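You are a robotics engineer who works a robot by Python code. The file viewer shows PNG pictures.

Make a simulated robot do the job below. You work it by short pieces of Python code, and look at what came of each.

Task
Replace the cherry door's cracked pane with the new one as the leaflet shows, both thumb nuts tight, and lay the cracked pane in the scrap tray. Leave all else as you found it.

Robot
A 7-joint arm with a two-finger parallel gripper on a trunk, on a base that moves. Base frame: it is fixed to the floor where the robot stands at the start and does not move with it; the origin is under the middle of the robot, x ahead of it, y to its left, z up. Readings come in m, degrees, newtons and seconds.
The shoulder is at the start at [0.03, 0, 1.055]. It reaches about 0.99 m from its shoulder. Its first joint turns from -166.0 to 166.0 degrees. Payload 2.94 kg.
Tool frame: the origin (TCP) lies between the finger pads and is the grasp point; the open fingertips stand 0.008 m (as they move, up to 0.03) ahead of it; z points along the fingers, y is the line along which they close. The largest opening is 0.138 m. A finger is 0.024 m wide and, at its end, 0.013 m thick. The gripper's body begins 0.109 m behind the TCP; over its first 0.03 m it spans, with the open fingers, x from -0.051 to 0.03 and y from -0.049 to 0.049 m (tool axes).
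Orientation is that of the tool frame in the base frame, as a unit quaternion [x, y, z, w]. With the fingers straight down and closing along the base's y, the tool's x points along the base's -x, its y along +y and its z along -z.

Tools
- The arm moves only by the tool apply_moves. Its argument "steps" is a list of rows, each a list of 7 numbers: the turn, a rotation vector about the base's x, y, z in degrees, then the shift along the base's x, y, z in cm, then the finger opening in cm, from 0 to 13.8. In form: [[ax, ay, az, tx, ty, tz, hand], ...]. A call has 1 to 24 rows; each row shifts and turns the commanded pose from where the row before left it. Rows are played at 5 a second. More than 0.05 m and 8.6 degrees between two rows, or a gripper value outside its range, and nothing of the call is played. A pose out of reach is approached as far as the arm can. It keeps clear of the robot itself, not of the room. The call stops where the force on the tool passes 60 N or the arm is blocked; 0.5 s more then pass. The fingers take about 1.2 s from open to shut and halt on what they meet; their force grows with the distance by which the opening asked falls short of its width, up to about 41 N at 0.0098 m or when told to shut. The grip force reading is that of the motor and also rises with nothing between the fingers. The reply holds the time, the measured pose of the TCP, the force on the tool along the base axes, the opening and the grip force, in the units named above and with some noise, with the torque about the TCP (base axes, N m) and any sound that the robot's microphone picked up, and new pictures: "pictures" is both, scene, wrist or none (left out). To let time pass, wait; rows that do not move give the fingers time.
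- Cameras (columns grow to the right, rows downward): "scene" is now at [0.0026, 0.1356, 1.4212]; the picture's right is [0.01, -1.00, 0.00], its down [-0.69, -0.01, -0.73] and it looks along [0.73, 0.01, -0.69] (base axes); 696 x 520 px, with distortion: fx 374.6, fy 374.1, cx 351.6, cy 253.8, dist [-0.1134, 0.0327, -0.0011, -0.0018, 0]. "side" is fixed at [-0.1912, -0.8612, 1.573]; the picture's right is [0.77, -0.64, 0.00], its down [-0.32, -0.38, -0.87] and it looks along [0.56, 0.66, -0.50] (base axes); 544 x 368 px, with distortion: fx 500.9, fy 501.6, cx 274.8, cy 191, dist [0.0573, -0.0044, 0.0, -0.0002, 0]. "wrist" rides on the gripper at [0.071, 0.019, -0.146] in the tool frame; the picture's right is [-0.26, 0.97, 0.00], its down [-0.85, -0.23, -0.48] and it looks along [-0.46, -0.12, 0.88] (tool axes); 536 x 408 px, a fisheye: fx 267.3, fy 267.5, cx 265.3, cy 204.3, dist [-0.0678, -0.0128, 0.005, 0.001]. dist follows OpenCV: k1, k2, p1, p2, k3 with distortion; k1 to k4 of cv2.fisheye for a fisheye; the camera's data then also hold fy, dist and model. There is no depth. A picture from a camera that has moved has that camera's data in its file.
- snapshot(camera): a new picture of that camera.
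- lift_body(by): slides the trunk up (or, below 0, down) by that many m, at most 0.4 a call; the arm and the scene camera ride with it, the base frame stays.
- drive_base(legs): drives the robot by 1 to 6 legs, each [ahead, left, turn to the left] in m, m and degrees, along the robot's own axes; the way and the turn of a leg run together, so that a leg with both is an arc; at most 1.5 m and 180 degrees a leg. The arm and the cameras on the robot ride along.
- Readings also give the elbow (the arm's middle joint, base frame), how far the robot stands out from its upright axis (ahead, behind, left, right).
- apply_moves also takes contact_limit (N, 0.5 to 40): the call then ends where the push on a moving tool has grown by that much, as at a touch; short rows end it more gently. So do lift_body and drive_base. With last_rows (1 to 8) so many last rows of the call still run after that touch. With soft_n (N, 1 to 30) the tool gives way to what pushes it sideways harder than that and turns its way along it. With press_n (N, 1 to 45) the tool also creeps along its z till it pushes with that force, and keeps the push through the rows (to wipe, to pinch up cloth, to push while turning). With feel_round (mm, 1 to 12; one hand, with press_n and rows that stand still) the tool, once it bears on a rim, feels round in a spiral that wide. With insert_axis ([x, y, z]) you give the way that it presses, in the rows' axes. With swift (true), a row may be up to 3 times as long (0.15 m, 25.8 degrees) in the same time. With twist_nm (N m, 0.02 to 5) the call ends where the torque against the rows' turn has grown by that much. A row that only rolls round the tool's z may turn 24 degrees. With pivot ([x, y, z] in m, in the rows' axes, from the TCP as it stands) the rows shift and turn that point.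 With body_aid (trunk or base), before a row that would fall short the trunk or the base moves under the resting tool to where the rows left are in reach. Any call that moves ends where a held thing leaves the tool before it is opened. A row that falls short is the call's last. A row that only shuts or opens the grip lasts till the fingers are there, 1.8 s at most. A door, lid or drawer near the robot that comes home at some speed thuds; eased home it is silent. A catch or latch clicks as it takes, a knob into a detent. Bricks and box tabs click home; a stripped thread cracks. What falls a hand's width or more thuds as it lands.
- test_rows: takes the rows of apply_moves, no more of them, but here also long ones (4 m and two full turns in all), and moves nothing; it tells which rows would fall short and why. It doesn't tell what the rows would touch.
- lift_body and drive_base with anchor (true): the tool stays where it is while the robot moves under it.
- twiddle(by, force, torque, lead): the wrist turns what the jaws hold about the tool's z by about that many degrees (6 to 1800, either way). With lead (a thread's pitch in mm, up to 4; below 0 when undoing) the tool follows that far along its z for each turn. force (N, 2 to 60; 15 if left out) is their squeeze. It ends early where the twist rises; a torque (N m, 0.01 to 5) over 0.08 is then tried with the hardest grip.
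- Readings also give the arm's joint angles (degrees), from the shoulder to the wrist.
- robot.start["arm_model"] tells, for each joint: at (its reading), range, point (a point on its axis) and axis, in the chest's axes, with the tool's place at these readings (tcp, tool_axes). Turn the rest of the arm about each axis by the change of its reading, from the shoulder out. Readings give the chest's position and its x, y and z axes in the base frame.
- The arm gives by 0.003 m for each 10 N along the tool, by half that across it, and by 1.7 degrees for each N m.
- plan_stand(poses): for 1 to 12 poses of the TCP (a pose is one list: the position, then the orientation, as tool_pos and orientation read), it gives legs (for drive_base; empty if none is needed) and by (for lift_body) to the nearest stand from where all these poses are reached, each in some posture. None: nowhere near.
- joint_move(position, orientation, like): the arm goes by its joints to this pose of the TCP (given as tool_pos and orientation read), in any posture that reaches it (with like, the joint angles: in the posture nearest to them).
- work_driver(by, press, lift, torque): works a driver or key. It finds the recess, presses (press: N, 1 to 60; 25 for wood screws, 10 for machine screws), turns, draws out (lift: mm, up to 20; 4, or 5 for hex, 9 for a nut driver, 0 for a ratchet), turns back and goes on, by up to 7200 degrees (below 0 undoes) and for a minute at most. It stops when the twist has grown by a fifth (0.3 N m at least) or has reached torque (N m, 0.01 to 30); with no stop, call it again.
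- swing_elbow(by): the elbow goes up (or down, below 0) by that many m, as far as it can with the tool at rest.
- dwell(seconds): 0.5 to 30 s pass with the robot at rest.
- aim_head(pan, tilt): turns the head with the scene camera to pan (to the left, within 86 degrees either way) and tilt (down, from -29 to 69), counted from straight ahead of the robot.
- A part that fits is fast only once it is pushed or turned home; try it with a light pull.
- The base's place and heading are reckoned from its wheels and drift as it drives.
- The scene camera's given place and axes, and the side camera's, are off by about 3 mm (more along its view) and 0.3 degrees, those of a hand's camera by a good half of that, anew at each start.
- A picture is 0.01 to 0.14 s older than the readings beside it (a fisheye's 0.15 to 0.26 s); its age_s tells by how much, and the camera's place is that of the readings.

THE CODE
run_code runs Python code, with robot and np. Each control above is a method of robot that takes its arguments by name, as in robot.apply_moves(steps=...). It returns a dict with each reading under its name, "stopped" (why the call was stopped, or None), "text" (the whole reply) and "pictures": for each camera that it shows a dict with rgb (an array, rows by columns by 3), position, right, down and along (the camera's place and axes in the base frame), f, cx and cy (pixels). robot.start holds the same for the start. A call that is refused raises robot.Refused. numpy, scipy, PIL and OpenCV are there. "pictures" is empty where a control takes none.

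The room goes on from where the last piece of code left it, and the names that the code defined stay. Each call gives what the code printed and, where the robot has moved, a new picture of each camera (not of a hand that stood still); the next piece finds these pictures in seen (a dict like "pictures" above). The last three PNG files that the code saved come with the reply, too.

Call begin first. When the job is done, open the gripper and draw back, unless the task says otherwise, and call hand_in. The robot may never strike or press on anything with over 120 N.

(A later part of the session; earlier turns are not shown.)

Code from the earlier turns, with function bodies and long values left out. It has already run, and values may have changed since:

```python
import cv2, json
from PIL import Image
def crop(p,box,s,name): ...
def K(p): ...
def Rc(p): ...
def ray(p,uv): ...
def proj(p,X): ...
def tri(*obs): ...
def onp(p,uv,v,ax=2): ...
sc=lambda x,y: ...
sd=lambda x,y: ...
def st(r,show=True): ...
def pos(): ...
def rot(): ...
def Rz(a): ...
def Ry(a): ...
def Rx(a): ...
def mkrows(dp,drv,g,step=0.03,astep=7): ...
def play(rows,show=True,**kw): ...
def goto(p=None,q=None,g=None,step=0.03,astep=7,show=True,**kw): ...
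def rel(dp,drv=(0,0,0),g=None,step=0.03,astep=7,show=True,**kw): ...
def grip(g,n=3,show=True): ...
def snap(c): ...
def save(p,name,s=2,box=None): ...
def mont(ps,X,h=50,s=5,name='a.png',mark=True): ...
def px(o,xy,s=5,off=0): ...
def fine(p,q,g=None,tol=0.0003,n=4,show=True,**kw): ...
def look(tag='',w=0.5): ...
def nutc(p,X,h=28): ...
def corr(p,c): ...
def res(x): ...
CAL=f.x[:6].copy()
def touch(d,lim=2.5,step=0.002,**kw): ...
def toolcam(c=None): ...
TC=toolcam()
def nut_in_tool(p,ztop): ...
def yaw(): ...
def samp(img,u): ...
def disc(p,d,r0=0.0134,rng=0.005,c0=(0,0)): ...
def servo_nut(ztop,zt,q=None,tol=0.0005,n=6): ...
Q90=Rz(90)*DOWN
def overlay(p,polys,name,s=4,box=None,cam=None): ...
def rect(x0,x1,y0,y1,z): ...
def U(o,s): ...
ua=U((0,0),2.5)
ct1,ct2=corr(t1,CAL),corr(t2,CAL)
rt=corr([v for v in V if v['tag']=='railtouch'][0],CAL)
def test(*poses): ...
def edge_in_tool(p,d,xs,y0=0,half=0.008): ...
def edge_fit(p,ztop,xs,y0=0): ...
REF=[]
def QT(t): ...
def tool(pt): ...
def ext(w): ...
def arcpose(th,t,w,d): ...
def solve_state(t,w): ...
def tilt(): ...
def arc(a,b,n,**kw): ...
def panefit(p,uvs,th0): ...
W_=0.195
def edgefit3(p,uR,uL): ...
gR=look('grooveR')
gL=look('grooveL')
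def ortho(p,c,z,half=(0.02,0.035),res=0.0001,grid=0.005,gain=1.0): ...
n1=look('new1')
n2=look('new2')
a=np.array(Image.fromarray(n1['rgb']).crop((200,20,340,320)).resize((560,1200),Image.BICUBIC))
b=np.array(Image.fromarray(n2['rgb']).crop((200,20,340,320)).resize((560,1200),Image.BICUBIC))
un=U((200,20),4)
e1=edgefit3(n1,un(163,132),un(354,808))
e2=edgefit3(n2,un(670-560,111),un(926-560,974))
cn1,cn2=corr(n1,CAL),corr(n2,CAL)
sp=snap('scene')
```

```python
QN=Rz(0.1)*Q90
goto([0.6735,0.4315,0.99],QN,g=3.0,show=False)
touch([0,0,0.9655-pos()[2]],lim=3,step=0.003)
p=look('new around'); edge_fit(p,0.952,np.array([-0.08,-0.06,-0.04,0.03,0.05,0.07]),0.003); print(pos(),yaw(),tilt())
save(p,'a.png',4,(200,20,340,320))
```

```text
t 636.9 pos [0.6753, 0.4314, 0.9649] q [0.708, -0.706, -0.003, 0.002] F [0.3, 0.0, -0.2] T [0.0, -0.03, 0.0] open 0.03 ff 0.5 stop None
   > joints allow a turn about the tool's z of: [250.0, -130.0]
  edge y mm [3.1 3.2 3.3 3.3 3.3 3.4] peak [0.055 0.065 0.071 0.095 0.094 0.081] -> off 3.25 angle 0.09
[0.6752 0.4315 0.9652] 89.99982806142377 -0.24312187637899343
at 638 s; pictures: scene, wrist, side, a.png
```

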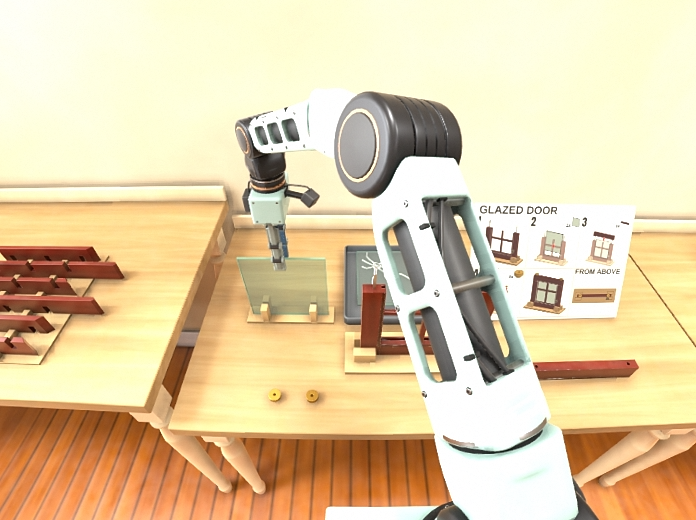

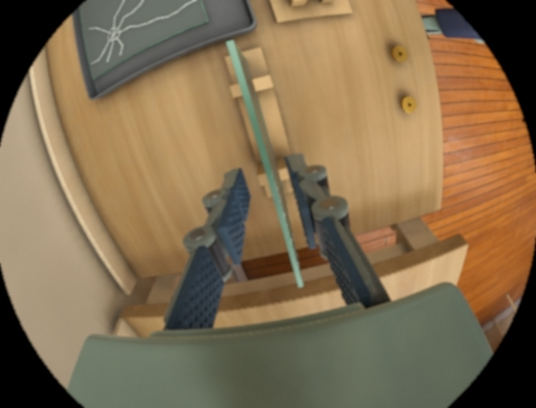

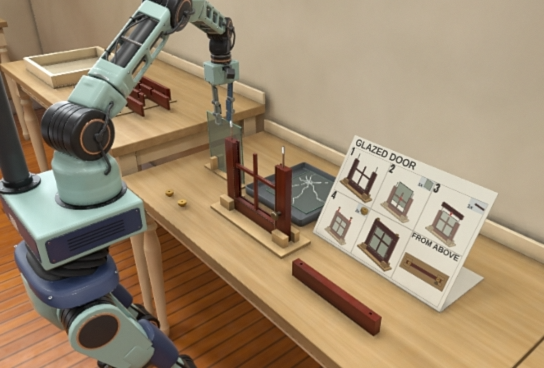

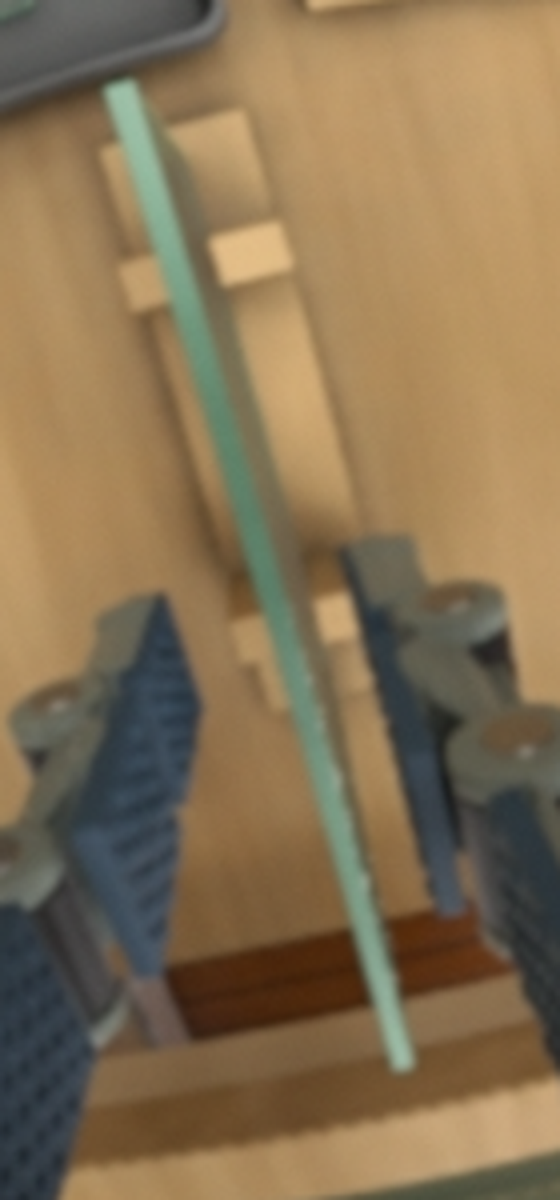

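```python
edgefit3(p,un(118,83),un(403,1070))
for g in (2.2,1.5,1.0,0.65): grip(g,1,show=False)
grip(0,4); NG=pos().copy()
r=touch([0,0,0.02],lim=8,step=0.002); st(robot.dwell(seconds=0.5))
if not r['stopped']:
    r=touch([0,0,0.05],lim=5,step=0.004); st(robot.dwell(seconds=0.5))
p=look('new up'); save(p,'a.png',4,(200,20,340,320)); edge_fit(p,pos()[2]-0.013,np.array([-0.09,-0.075,0.03,0.05,0.07,0.085]))
save(snap('scene'),'b.png',7,(215,200,355,330))
```

```text
edge in tool [-0.0005  0.003   0.012   0.003 ]
t 642.1 pos [0.6753, 0.4315, 0.9651] q [0.707, -0.707, -0.002, 0.001] F [0.6, -0.3, -0.6] T [0.01, -0.03, -0.05] open 0.0037 ff 38.9 stop None
   > mean force: [-0.02, 0.23, 0.09]
   > joints allow a turn about the tool's z of: [250.0, -130.0]
t 644.4 pos [0.6729, 0.4311, 0.9854] q [0.707, -0.707, -0.002, 0.001] F [0.4, 0.5, -4.5] T [0.03, -0.02, -0.03] open 0.0037 ff 39.1 stop None
   > joints allow a turn about the tool's z of: [250.0, -130.0]
t 644.9 pos [0.6734, 0.4312, 0.9859] q [0.708, -0.706, -0.003, 0.001] F [0.1, -0.4, -4.8] T [0.03, 0.01, 0.01] open 0.0037 ff 38.8 stop None
   > mean force: [0.14, 0.28, -3.7]
t 647.9 pos [0.6747, 0.4321, 1.0351] q [0.708, -0.706, -0.002, 0.002] F [0.3, 0.1, -3.3] T [0.0, 0.01, 0.01] open 0.0037 ff 38.7 stop None
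   > joints allow a turn about the tool's z of: [250.0, -130.0]
t 648.4 pos [0.6747, 0.432, 1.0348] q [0.708, -0.706, -0.003, 0.002] F [0.6, 1.0, -4.2] T [0.0, 0.01, 0.0] open 0.0037 ff 38.8 stop None
   > mean force: [0.48, 0.38, -3.94]
  edge y mm [-0.3 -0.2 -0.3 -0.3 -0.2 -0.3] peak [0.052 0.06  0.086 0.092 0.086 0.081] -> off -0.27 angle -0.01
at 649 s; pictures: scene, wrist, side, a.png, b.png
```

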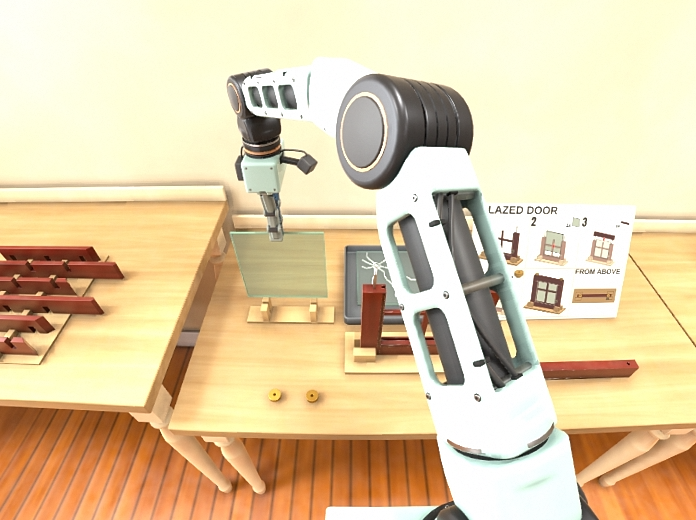

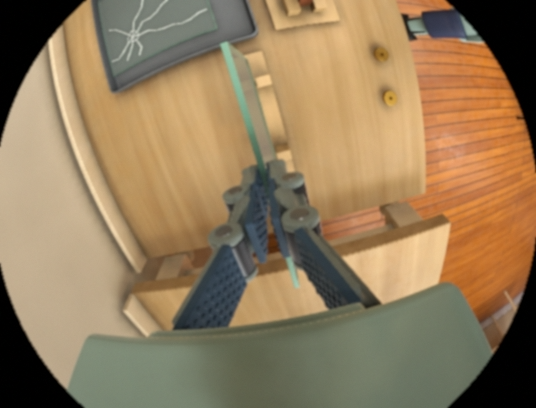

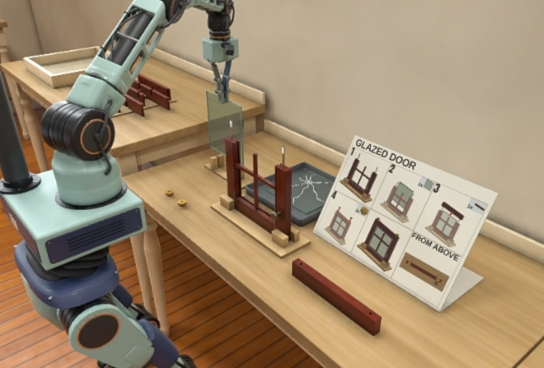

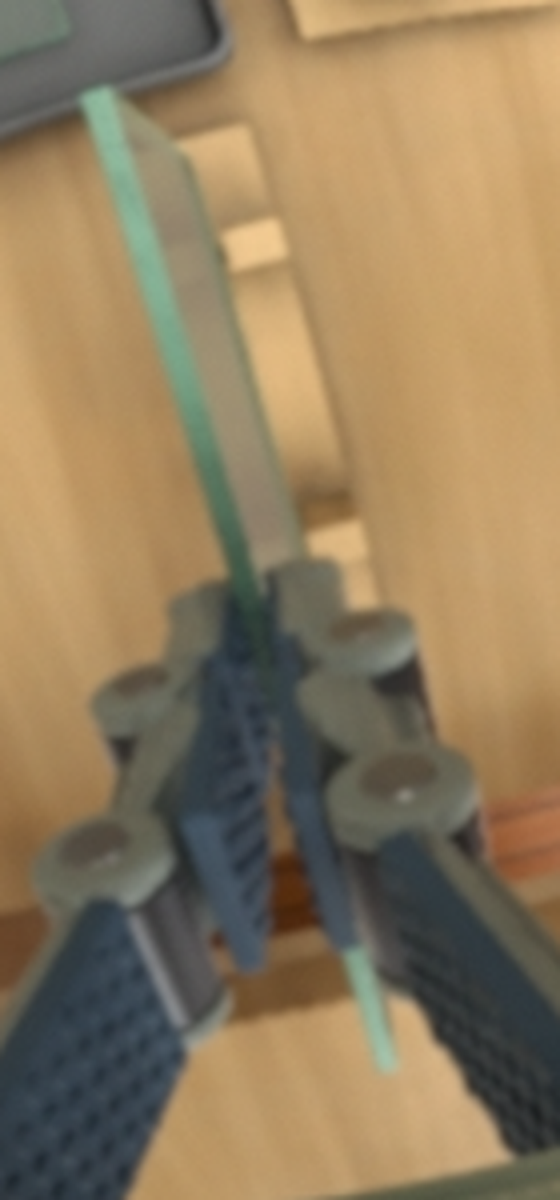

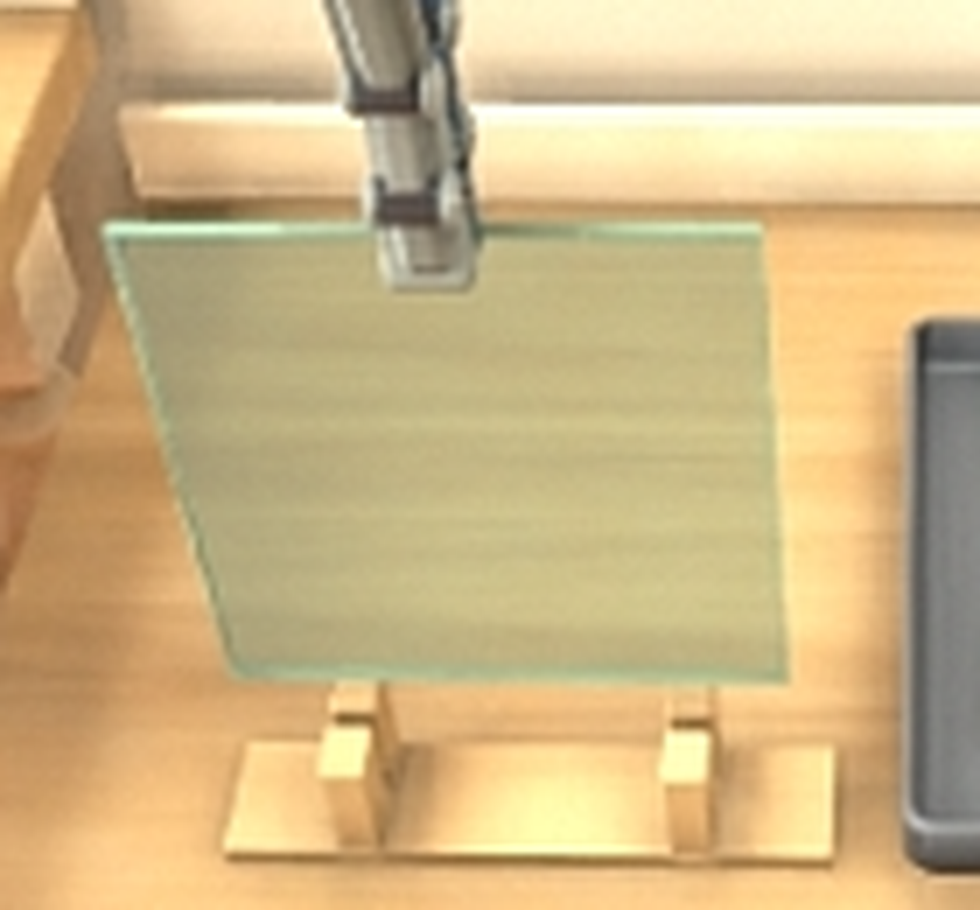

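```python
print(edgefit3(p,un(95,91),un(387,1068)))
QD=Rz(-0.1)*Q90
goto([0.63,0.40,1.20],QD,step=0.015,show=False); goto([0.59,0.37,1.285],QD,step=0.015,show=False)
goto([0.5683,0.121,1.285],QD,step=0.015,show=False)
goto([0.5683,0.121,1.262],QD,step=0.01)
touch([0,0,1.206-pos()[2]],lim=2.5,step=0.004)
p=look('new over'); p['scene']=snap('scene'); p['side']=snap('side')
def pane_tool(zb=0.2165,zt=0.0125,xc=0.0): 
    return [[[xc+W_/2,y,zt],[xc+W_/2,y,zb],[xc-W_/2,y,zb],[xc-W_/2,y,zt],[xc+W_/2,y,zt]] for y in (0.002,)]
save(p,'a.png',12,(215,10,295,100))
save(p['scene'],'b.png',8,(355,240,515,310)); save(p['side'],'c.png',12,(220,120,300,180))
```

```text
edge in tool [-0.0004 -0.0005  0.0134  0.0012]
[-0.0003977  -0.00050291  0.01343722  0.0012356 ]
t 659.0 pos [0.5693, 0.1202, 1.2627] q [0.707, -0.707, 0.0, -0.001] F [0.0, 0.0, -3.7] T [-0.06, 0.01, 0.0] open 0.0037 ff 39.1 stop None
   > joints allow a turn about the tool's z of: [260.0, -80.0]
t 662.3 pos [0.5694, 0.1212, 1.2074] q [0.707, -0.707, -0.001, 0.0] F [-0.6, 0.1, -4.3] T [-0.01, 0.02, 0.04] open 0.0037 ff 38.9 stop None
   > joints allow a turn about the tool's z of: [260.0, -80.0]
at 663 s; pictures: scene, wrist, side, a.png, b.png, c.png
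```

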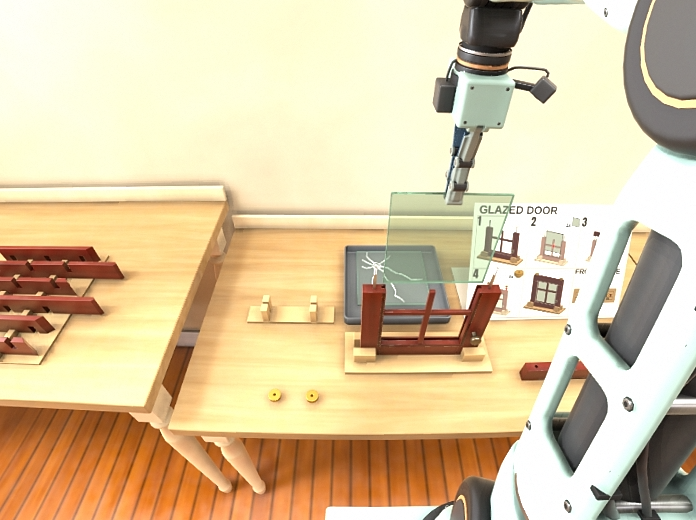

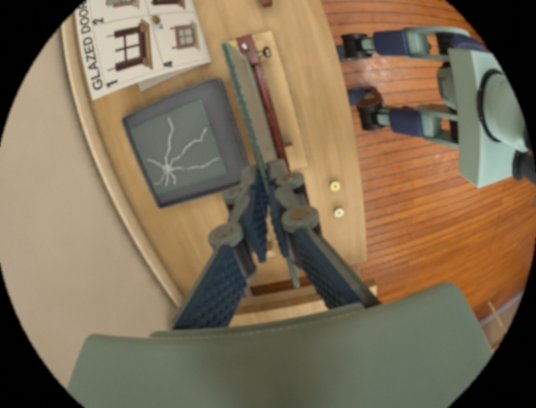

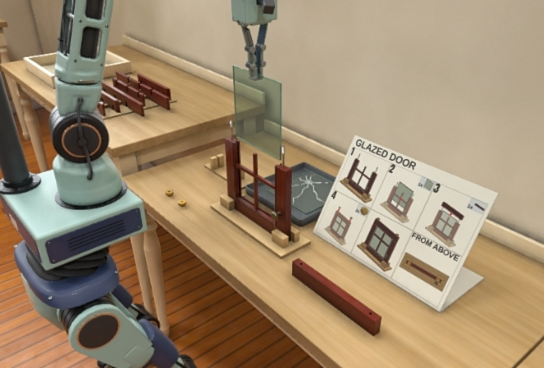

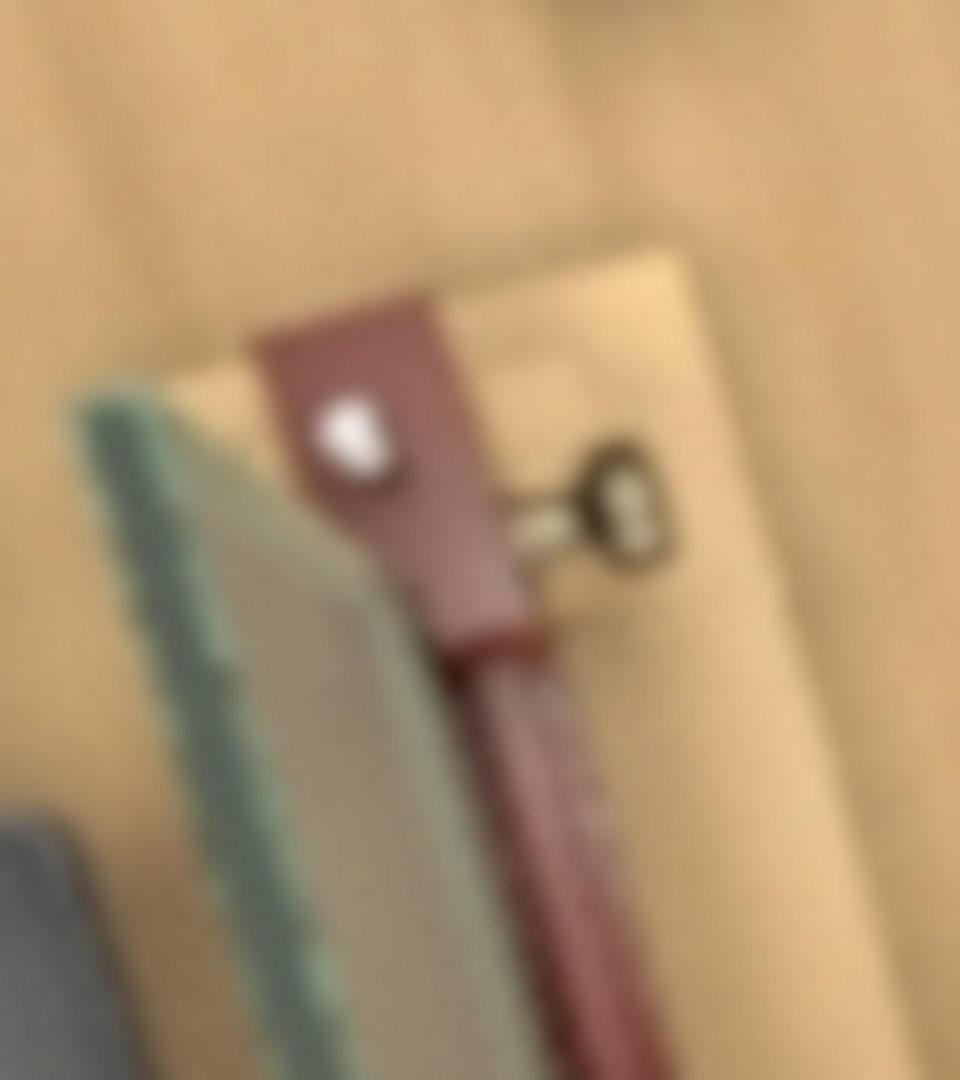

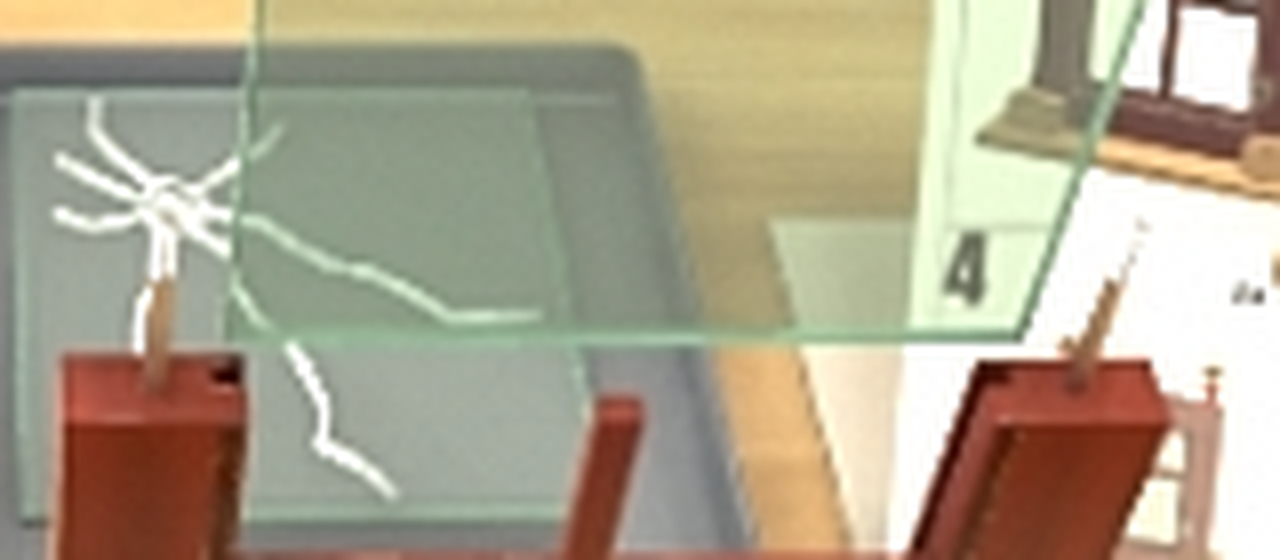

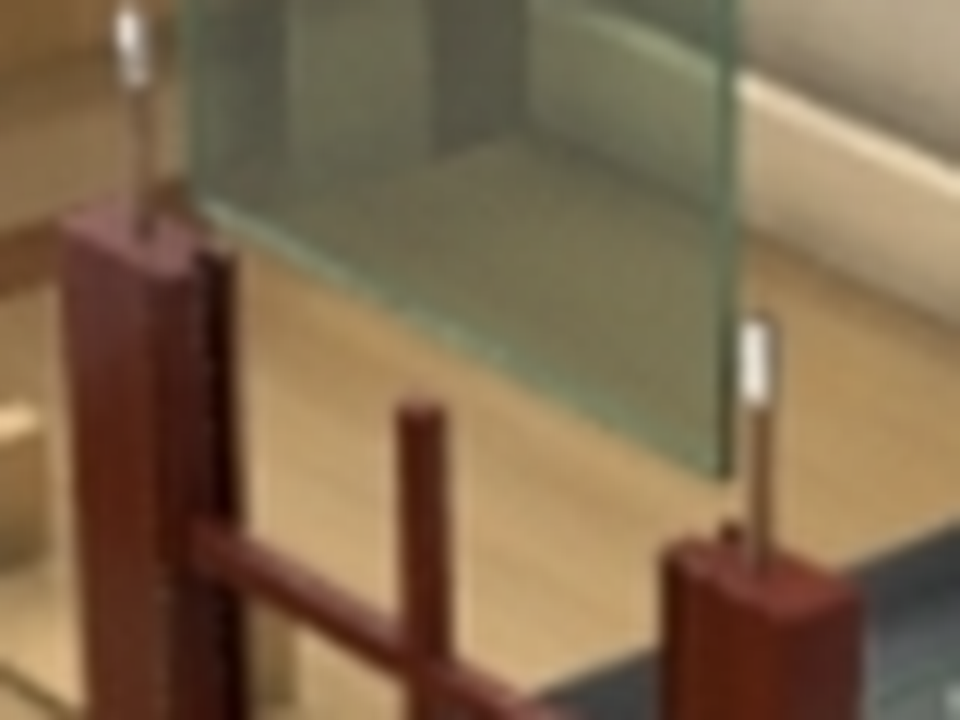

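```python
def asbase(p):
    # wrist camera placed by the nominal tool pose (no reading noise): TCP at origin, orientation Q90
    q=dict(TC); q['rgb']=p['rgb']; q['position']=Q90.apply(TC['position']); M=Q90.as_matrix()@Rc(TC); q['right'],q['down'],q['along']=M.T; return q
def avg_look(tag,n=4):
    p=look(tag); p['rgb']=np.mean([p['rgb']]+[snap('wrist')['rgb'] for _ in range(n-1)],0).round().astype(np.uint8); return p
p=avg_look('new over')
ims=[]
for q,yc,zb in ((p,-0.10,0.217),(REF[2],-0.077,0.2055),(REF[1],-0.077,None)):
    d=q['tcp'][2]-0.977
    a=ortho(asbase(q),(0,yc-0.005),-d,half=(0.018,0.035),gain=1.3); b=ortho(asbase(q),(0,yc-0.005),-(zb or d),half=(0.018,0.035),gain=1.3)
    ims.append(np.hstack([a[:360,:700],b[:360,:700]]))
Image.fromarray(np.vstack(ims)).save('a.png')
s_new=snap('scene'); d_new=snap('side'); print(s_new['position'],REF[2]['scene']['position'])
cr=lambda q,box,s:np.array(Image.fromarray(q['rgb']).crop(box).resize(((box[2]-box[0])*s,(box[3]-box[1])*s),Image.BICUBIC))
Image.fromarray(np.vstack([cr(q,(355,262,515,300),9) for q in (s_new,REF[2]['scene'],REF[1]['scene'])])).save('b.png')
Image.fromarray(np.hstack([cr(q,(225,125,295,175),10) for q in (d_new,REF[2]['side'])])).save('c.png')
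```

```text
[0.093  0.2767 1.5221] [0.093  0.2767 1.5222]
at 664 s; pictures: scene, wrist, side, a.png, b.png, c.png
```

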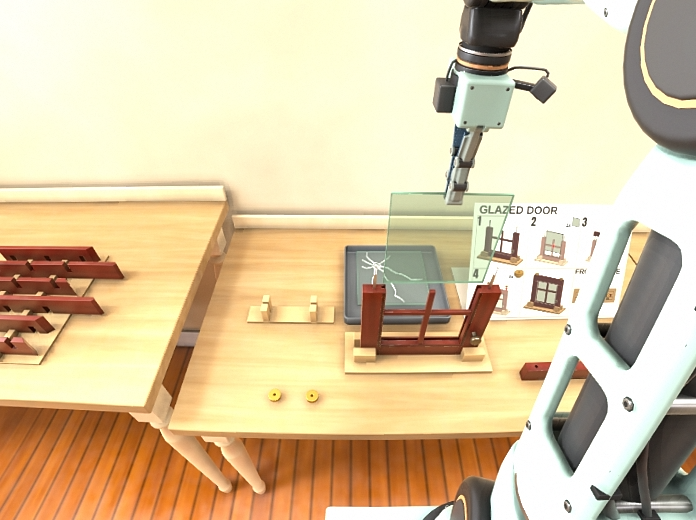

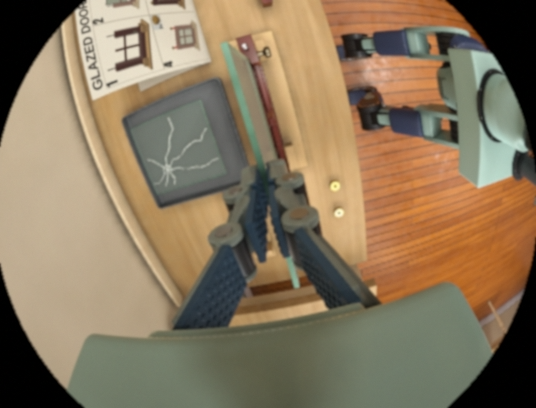

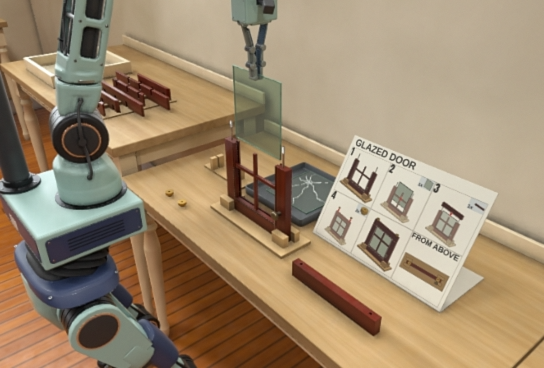

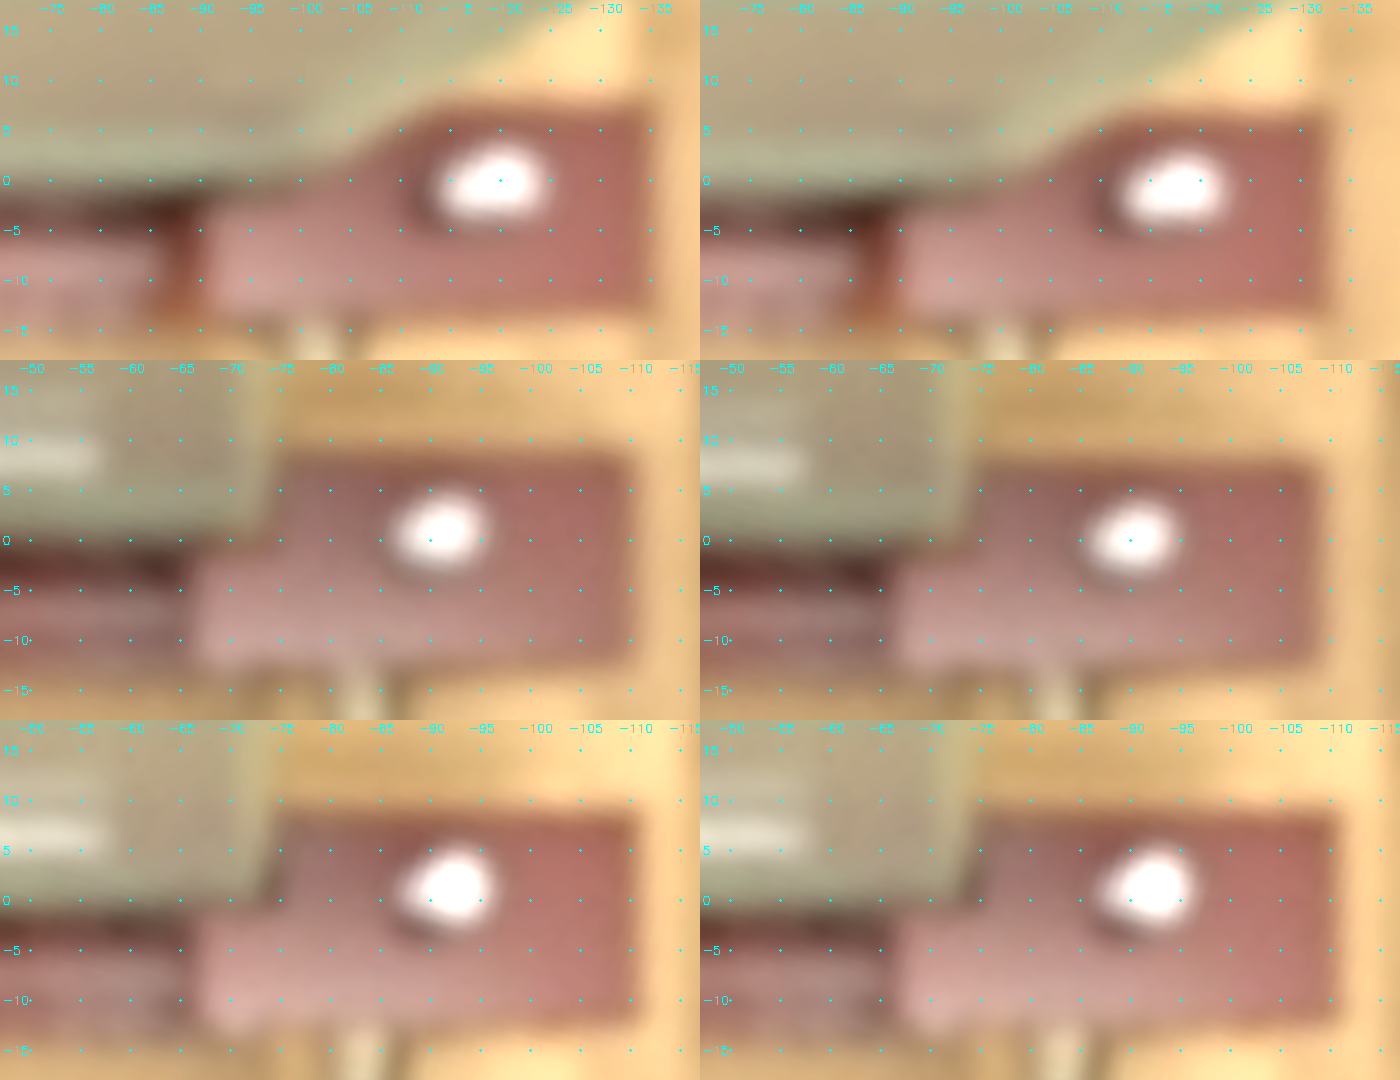

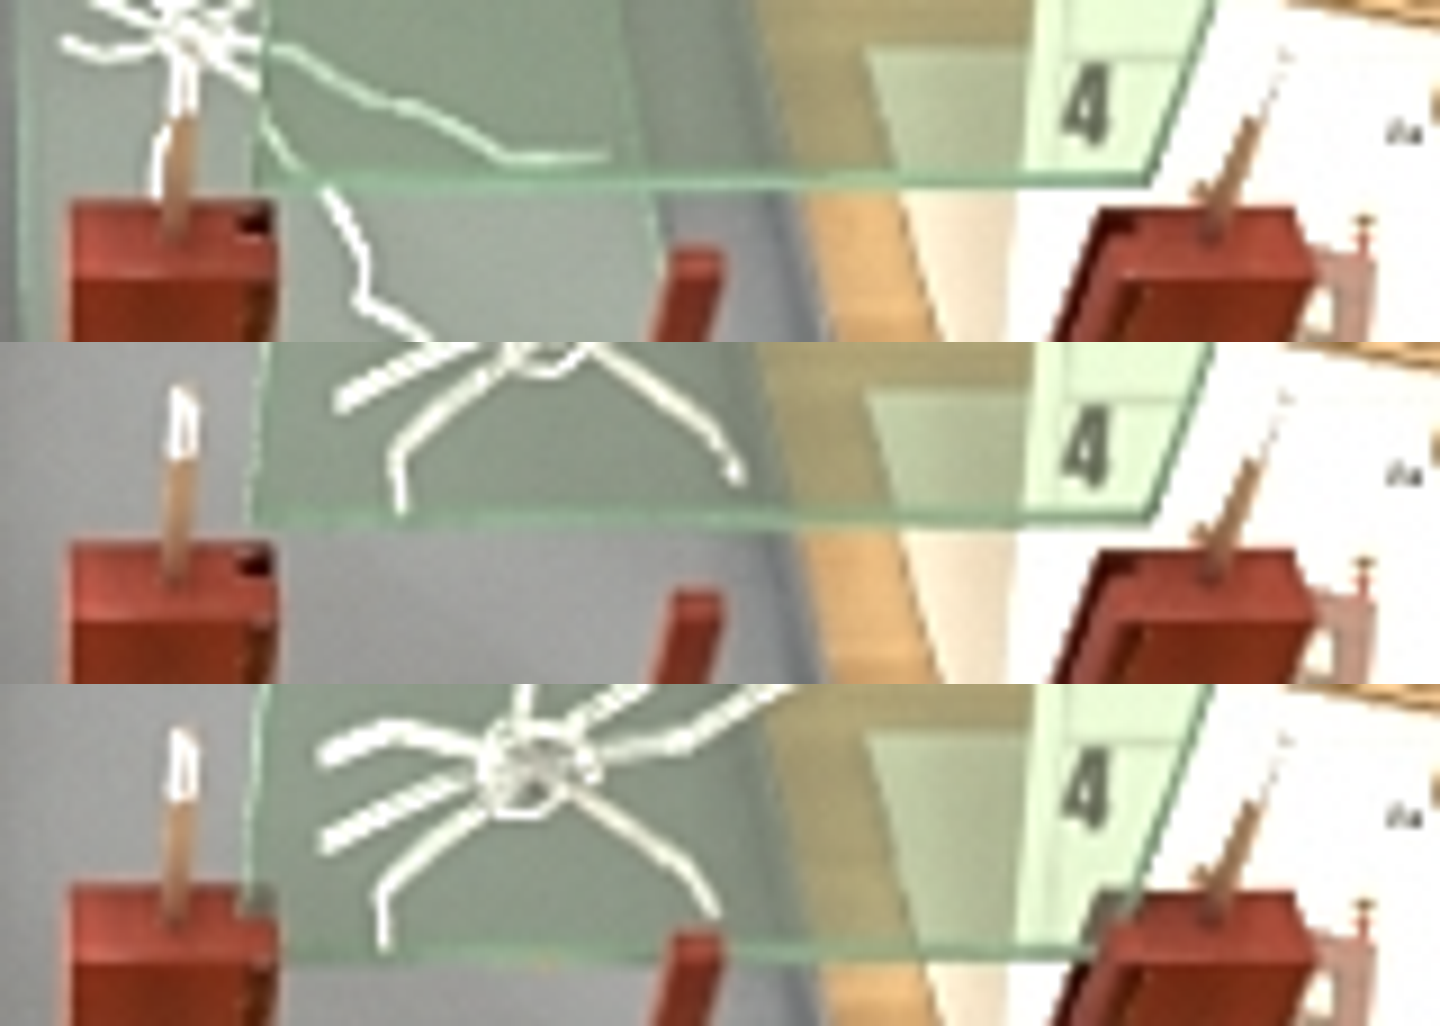

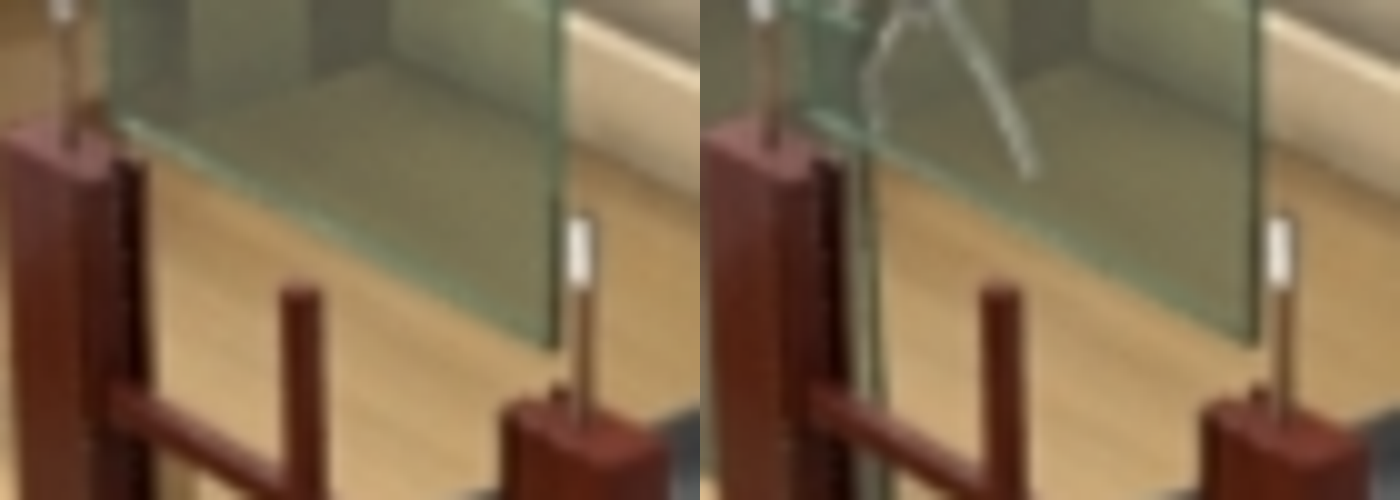

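```python
r=touch([0.0002,0,-0.024],lim=2,step=0.001); st(robot.dwell(seconds=0.6))
p=avg_look('new enter'); d=p['tcp'][2]-0.977
a=ortho(asbase(p),(0,-0.105),-d,half=(0.018,0.035),gain=1.3); Image.fromarray(a).save('a.png')
Image.fromarray(cr(snap('scene'),(355,262,515,305),9)).save('b.png'); Image.fromarray(cr(snap('side'),(225,125,295,180),12)).save('c.png')
```

```text
t 670.2 pos [0.5683, 0.1219, 1.1815] q [0.707, -0.707, 0.0, -0.001] F [0.1, 0.3, -3.9] T [0.04, -0.03, -0.03] open 0.0037 ff 38.8 stop None
   > joints allow a turn about the tool's z of: [270.0, -80.0]
t 670.9 pos [0.5684, 0.1219, 1.1815] q [0.707, -0.707, 0.0, -0.001] F [0.1, 0.3, -3.8] T [-0.04, -0.02, 0.02] open 0.0037 ff 38.6 stop None
   > mean force: [0.06, -0.18, -4.2]
at 672 s; pictures: scene, wrist, side, a.png, b.png, c.png
```

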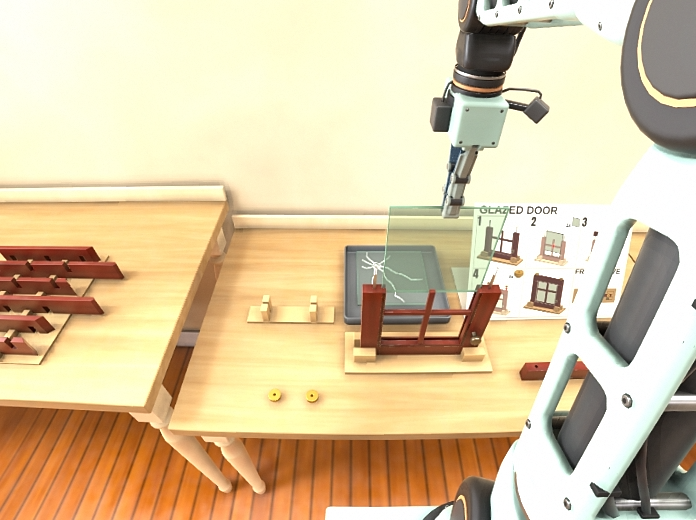

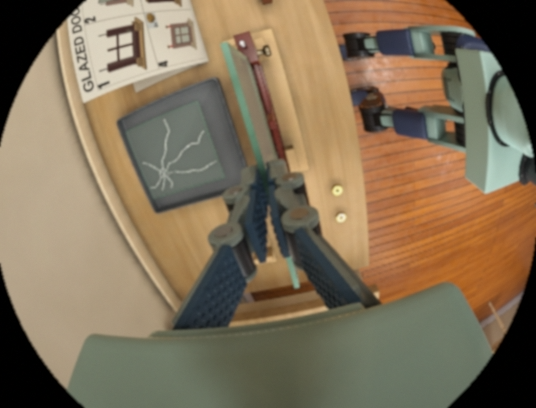

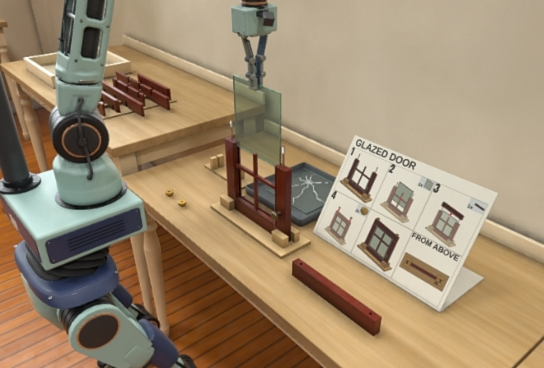

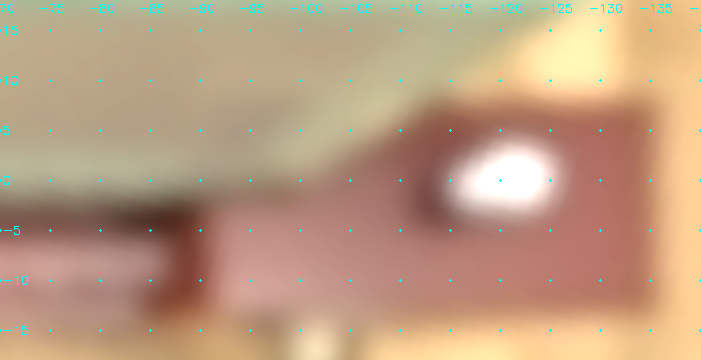

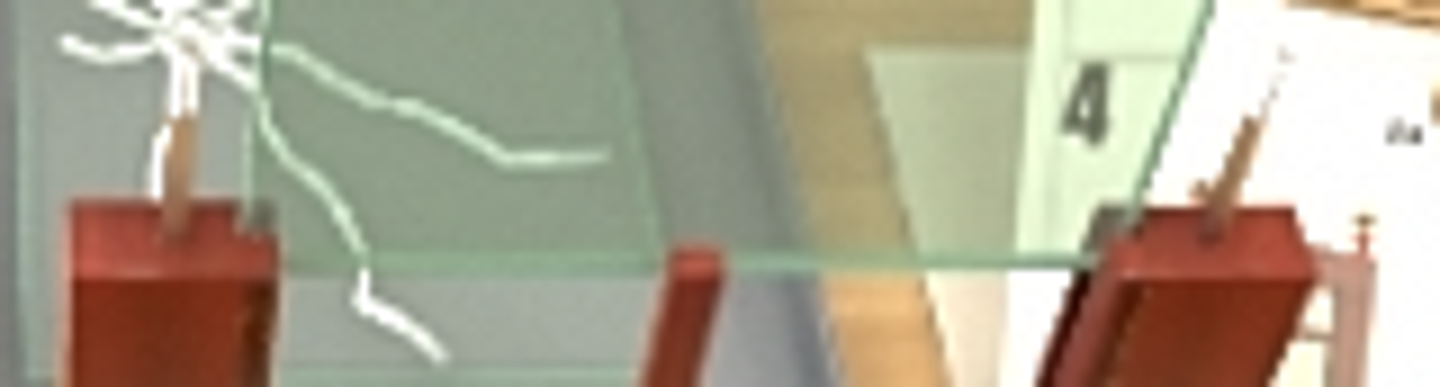

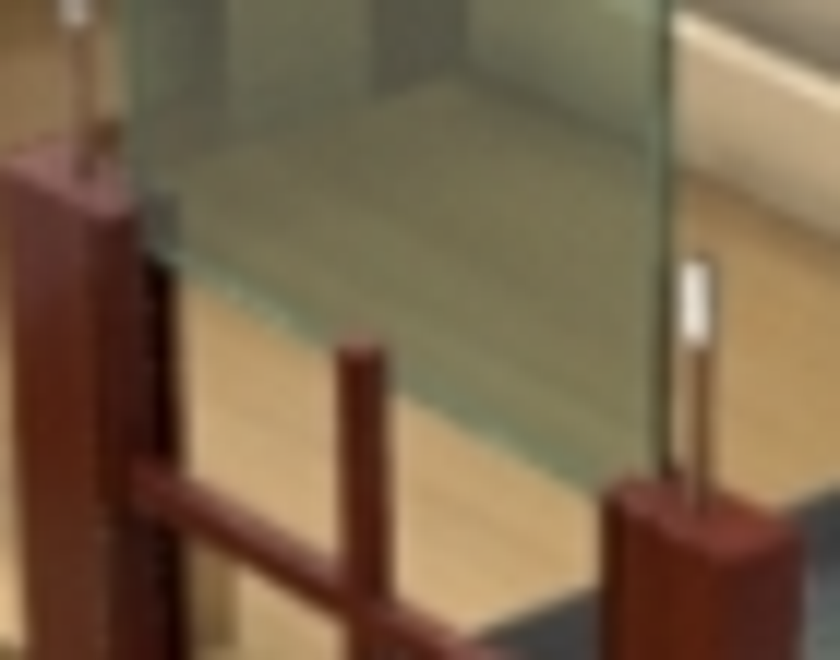

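```python
for zt,stp in ((1.11,0.004),(1.03,0.004),(0.998,0.0015)):
    r=touch([0,0,zt-pos()[2]],lim=3,step=stp); st(robot.dwell(seconds=0.5))
    if r['stopped']: break
p=look('new seated'); save(p,'a.png',4,(190,0,350,330))
save(snap('scene'),'b.png',6,(350,240,510,380)); save(snap('side'),'c.png',7,(210,100,320,250))
```

```text
t 675.8 pos [0.5697, 0.1211, 1.1082] q [0.707, -0.707, -0.001, 0.0] F [-0.3, 0.2, -4.3] T [-0.01, 0.04, -0.01] open 0.0037 ff 38.6 stop None
   > joints allow a turn about the tool's z of: [270.0, -90.0]
t 676.3 pos [0.5697, 0.1211, 1.1086] q [0.707, -0.707, -0.001, 0.0] F [0.5, -0.4, -4.1] T [-0.01, 0.02, -0.02] open 0.0037 ff 39.0 stop None
   > mean force: [0.26, 0.09, -3.73]
t 680.7 pos [0.5695, 0.1219, 1.0312] q [0.707, -0.707, 0.0, -0.001] F [-0.9, -0.1, -3.9] T [-0.02, 0.02, 0.02] open 0.0037 ff 39.0 stop None
   > joints allow a turn about the tool's z of: [320.0, -130.0]
t 681.2 pos [0.5693, 0.1219, 1.0316] q [0.707, -0.707, 0.0, -0.001] F [0.3, 1.2, -3.8] T [0.02, -0.03, 0.03] open 0.0037 ff 39.2 stop None
   > mean force: [0.11, 0.06, -4.06]
t 685.5 pos [0.5701, 0.1208, 1.0075] q [0.707, -0.707, -0.001, 0.0] F [0.1, -0.6, -2.7] T [-0.19, 0.01, -0.04] open 0.0037 ff 39.2 stop stopped in row 19: the force on the tool changed by as much as was asked; the commanded pose now lies on the row's line, as far along as the tool got
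   > joints allow a turn about the tool's z of: [320.0, -130.0]
   > stopped in row 19: the force on the tool changed by as much as was asked; the commanded pose now lies on the row's line, as far along as the tool got
t 686.1 pos [0.5701, 0.1208, 1.0075] q [0.707, -0.707, -0.001, 0.0] F [-1.0, 0.5, -2.5] T [-0.09, 0.0, 0.0] open 0.0037 ff 38.7 stop None
   > mean force: [-0.19, -0.16, -2.52]
at 687 s; pictures: scene, wrist, side, a.png, b.png, c.png
```

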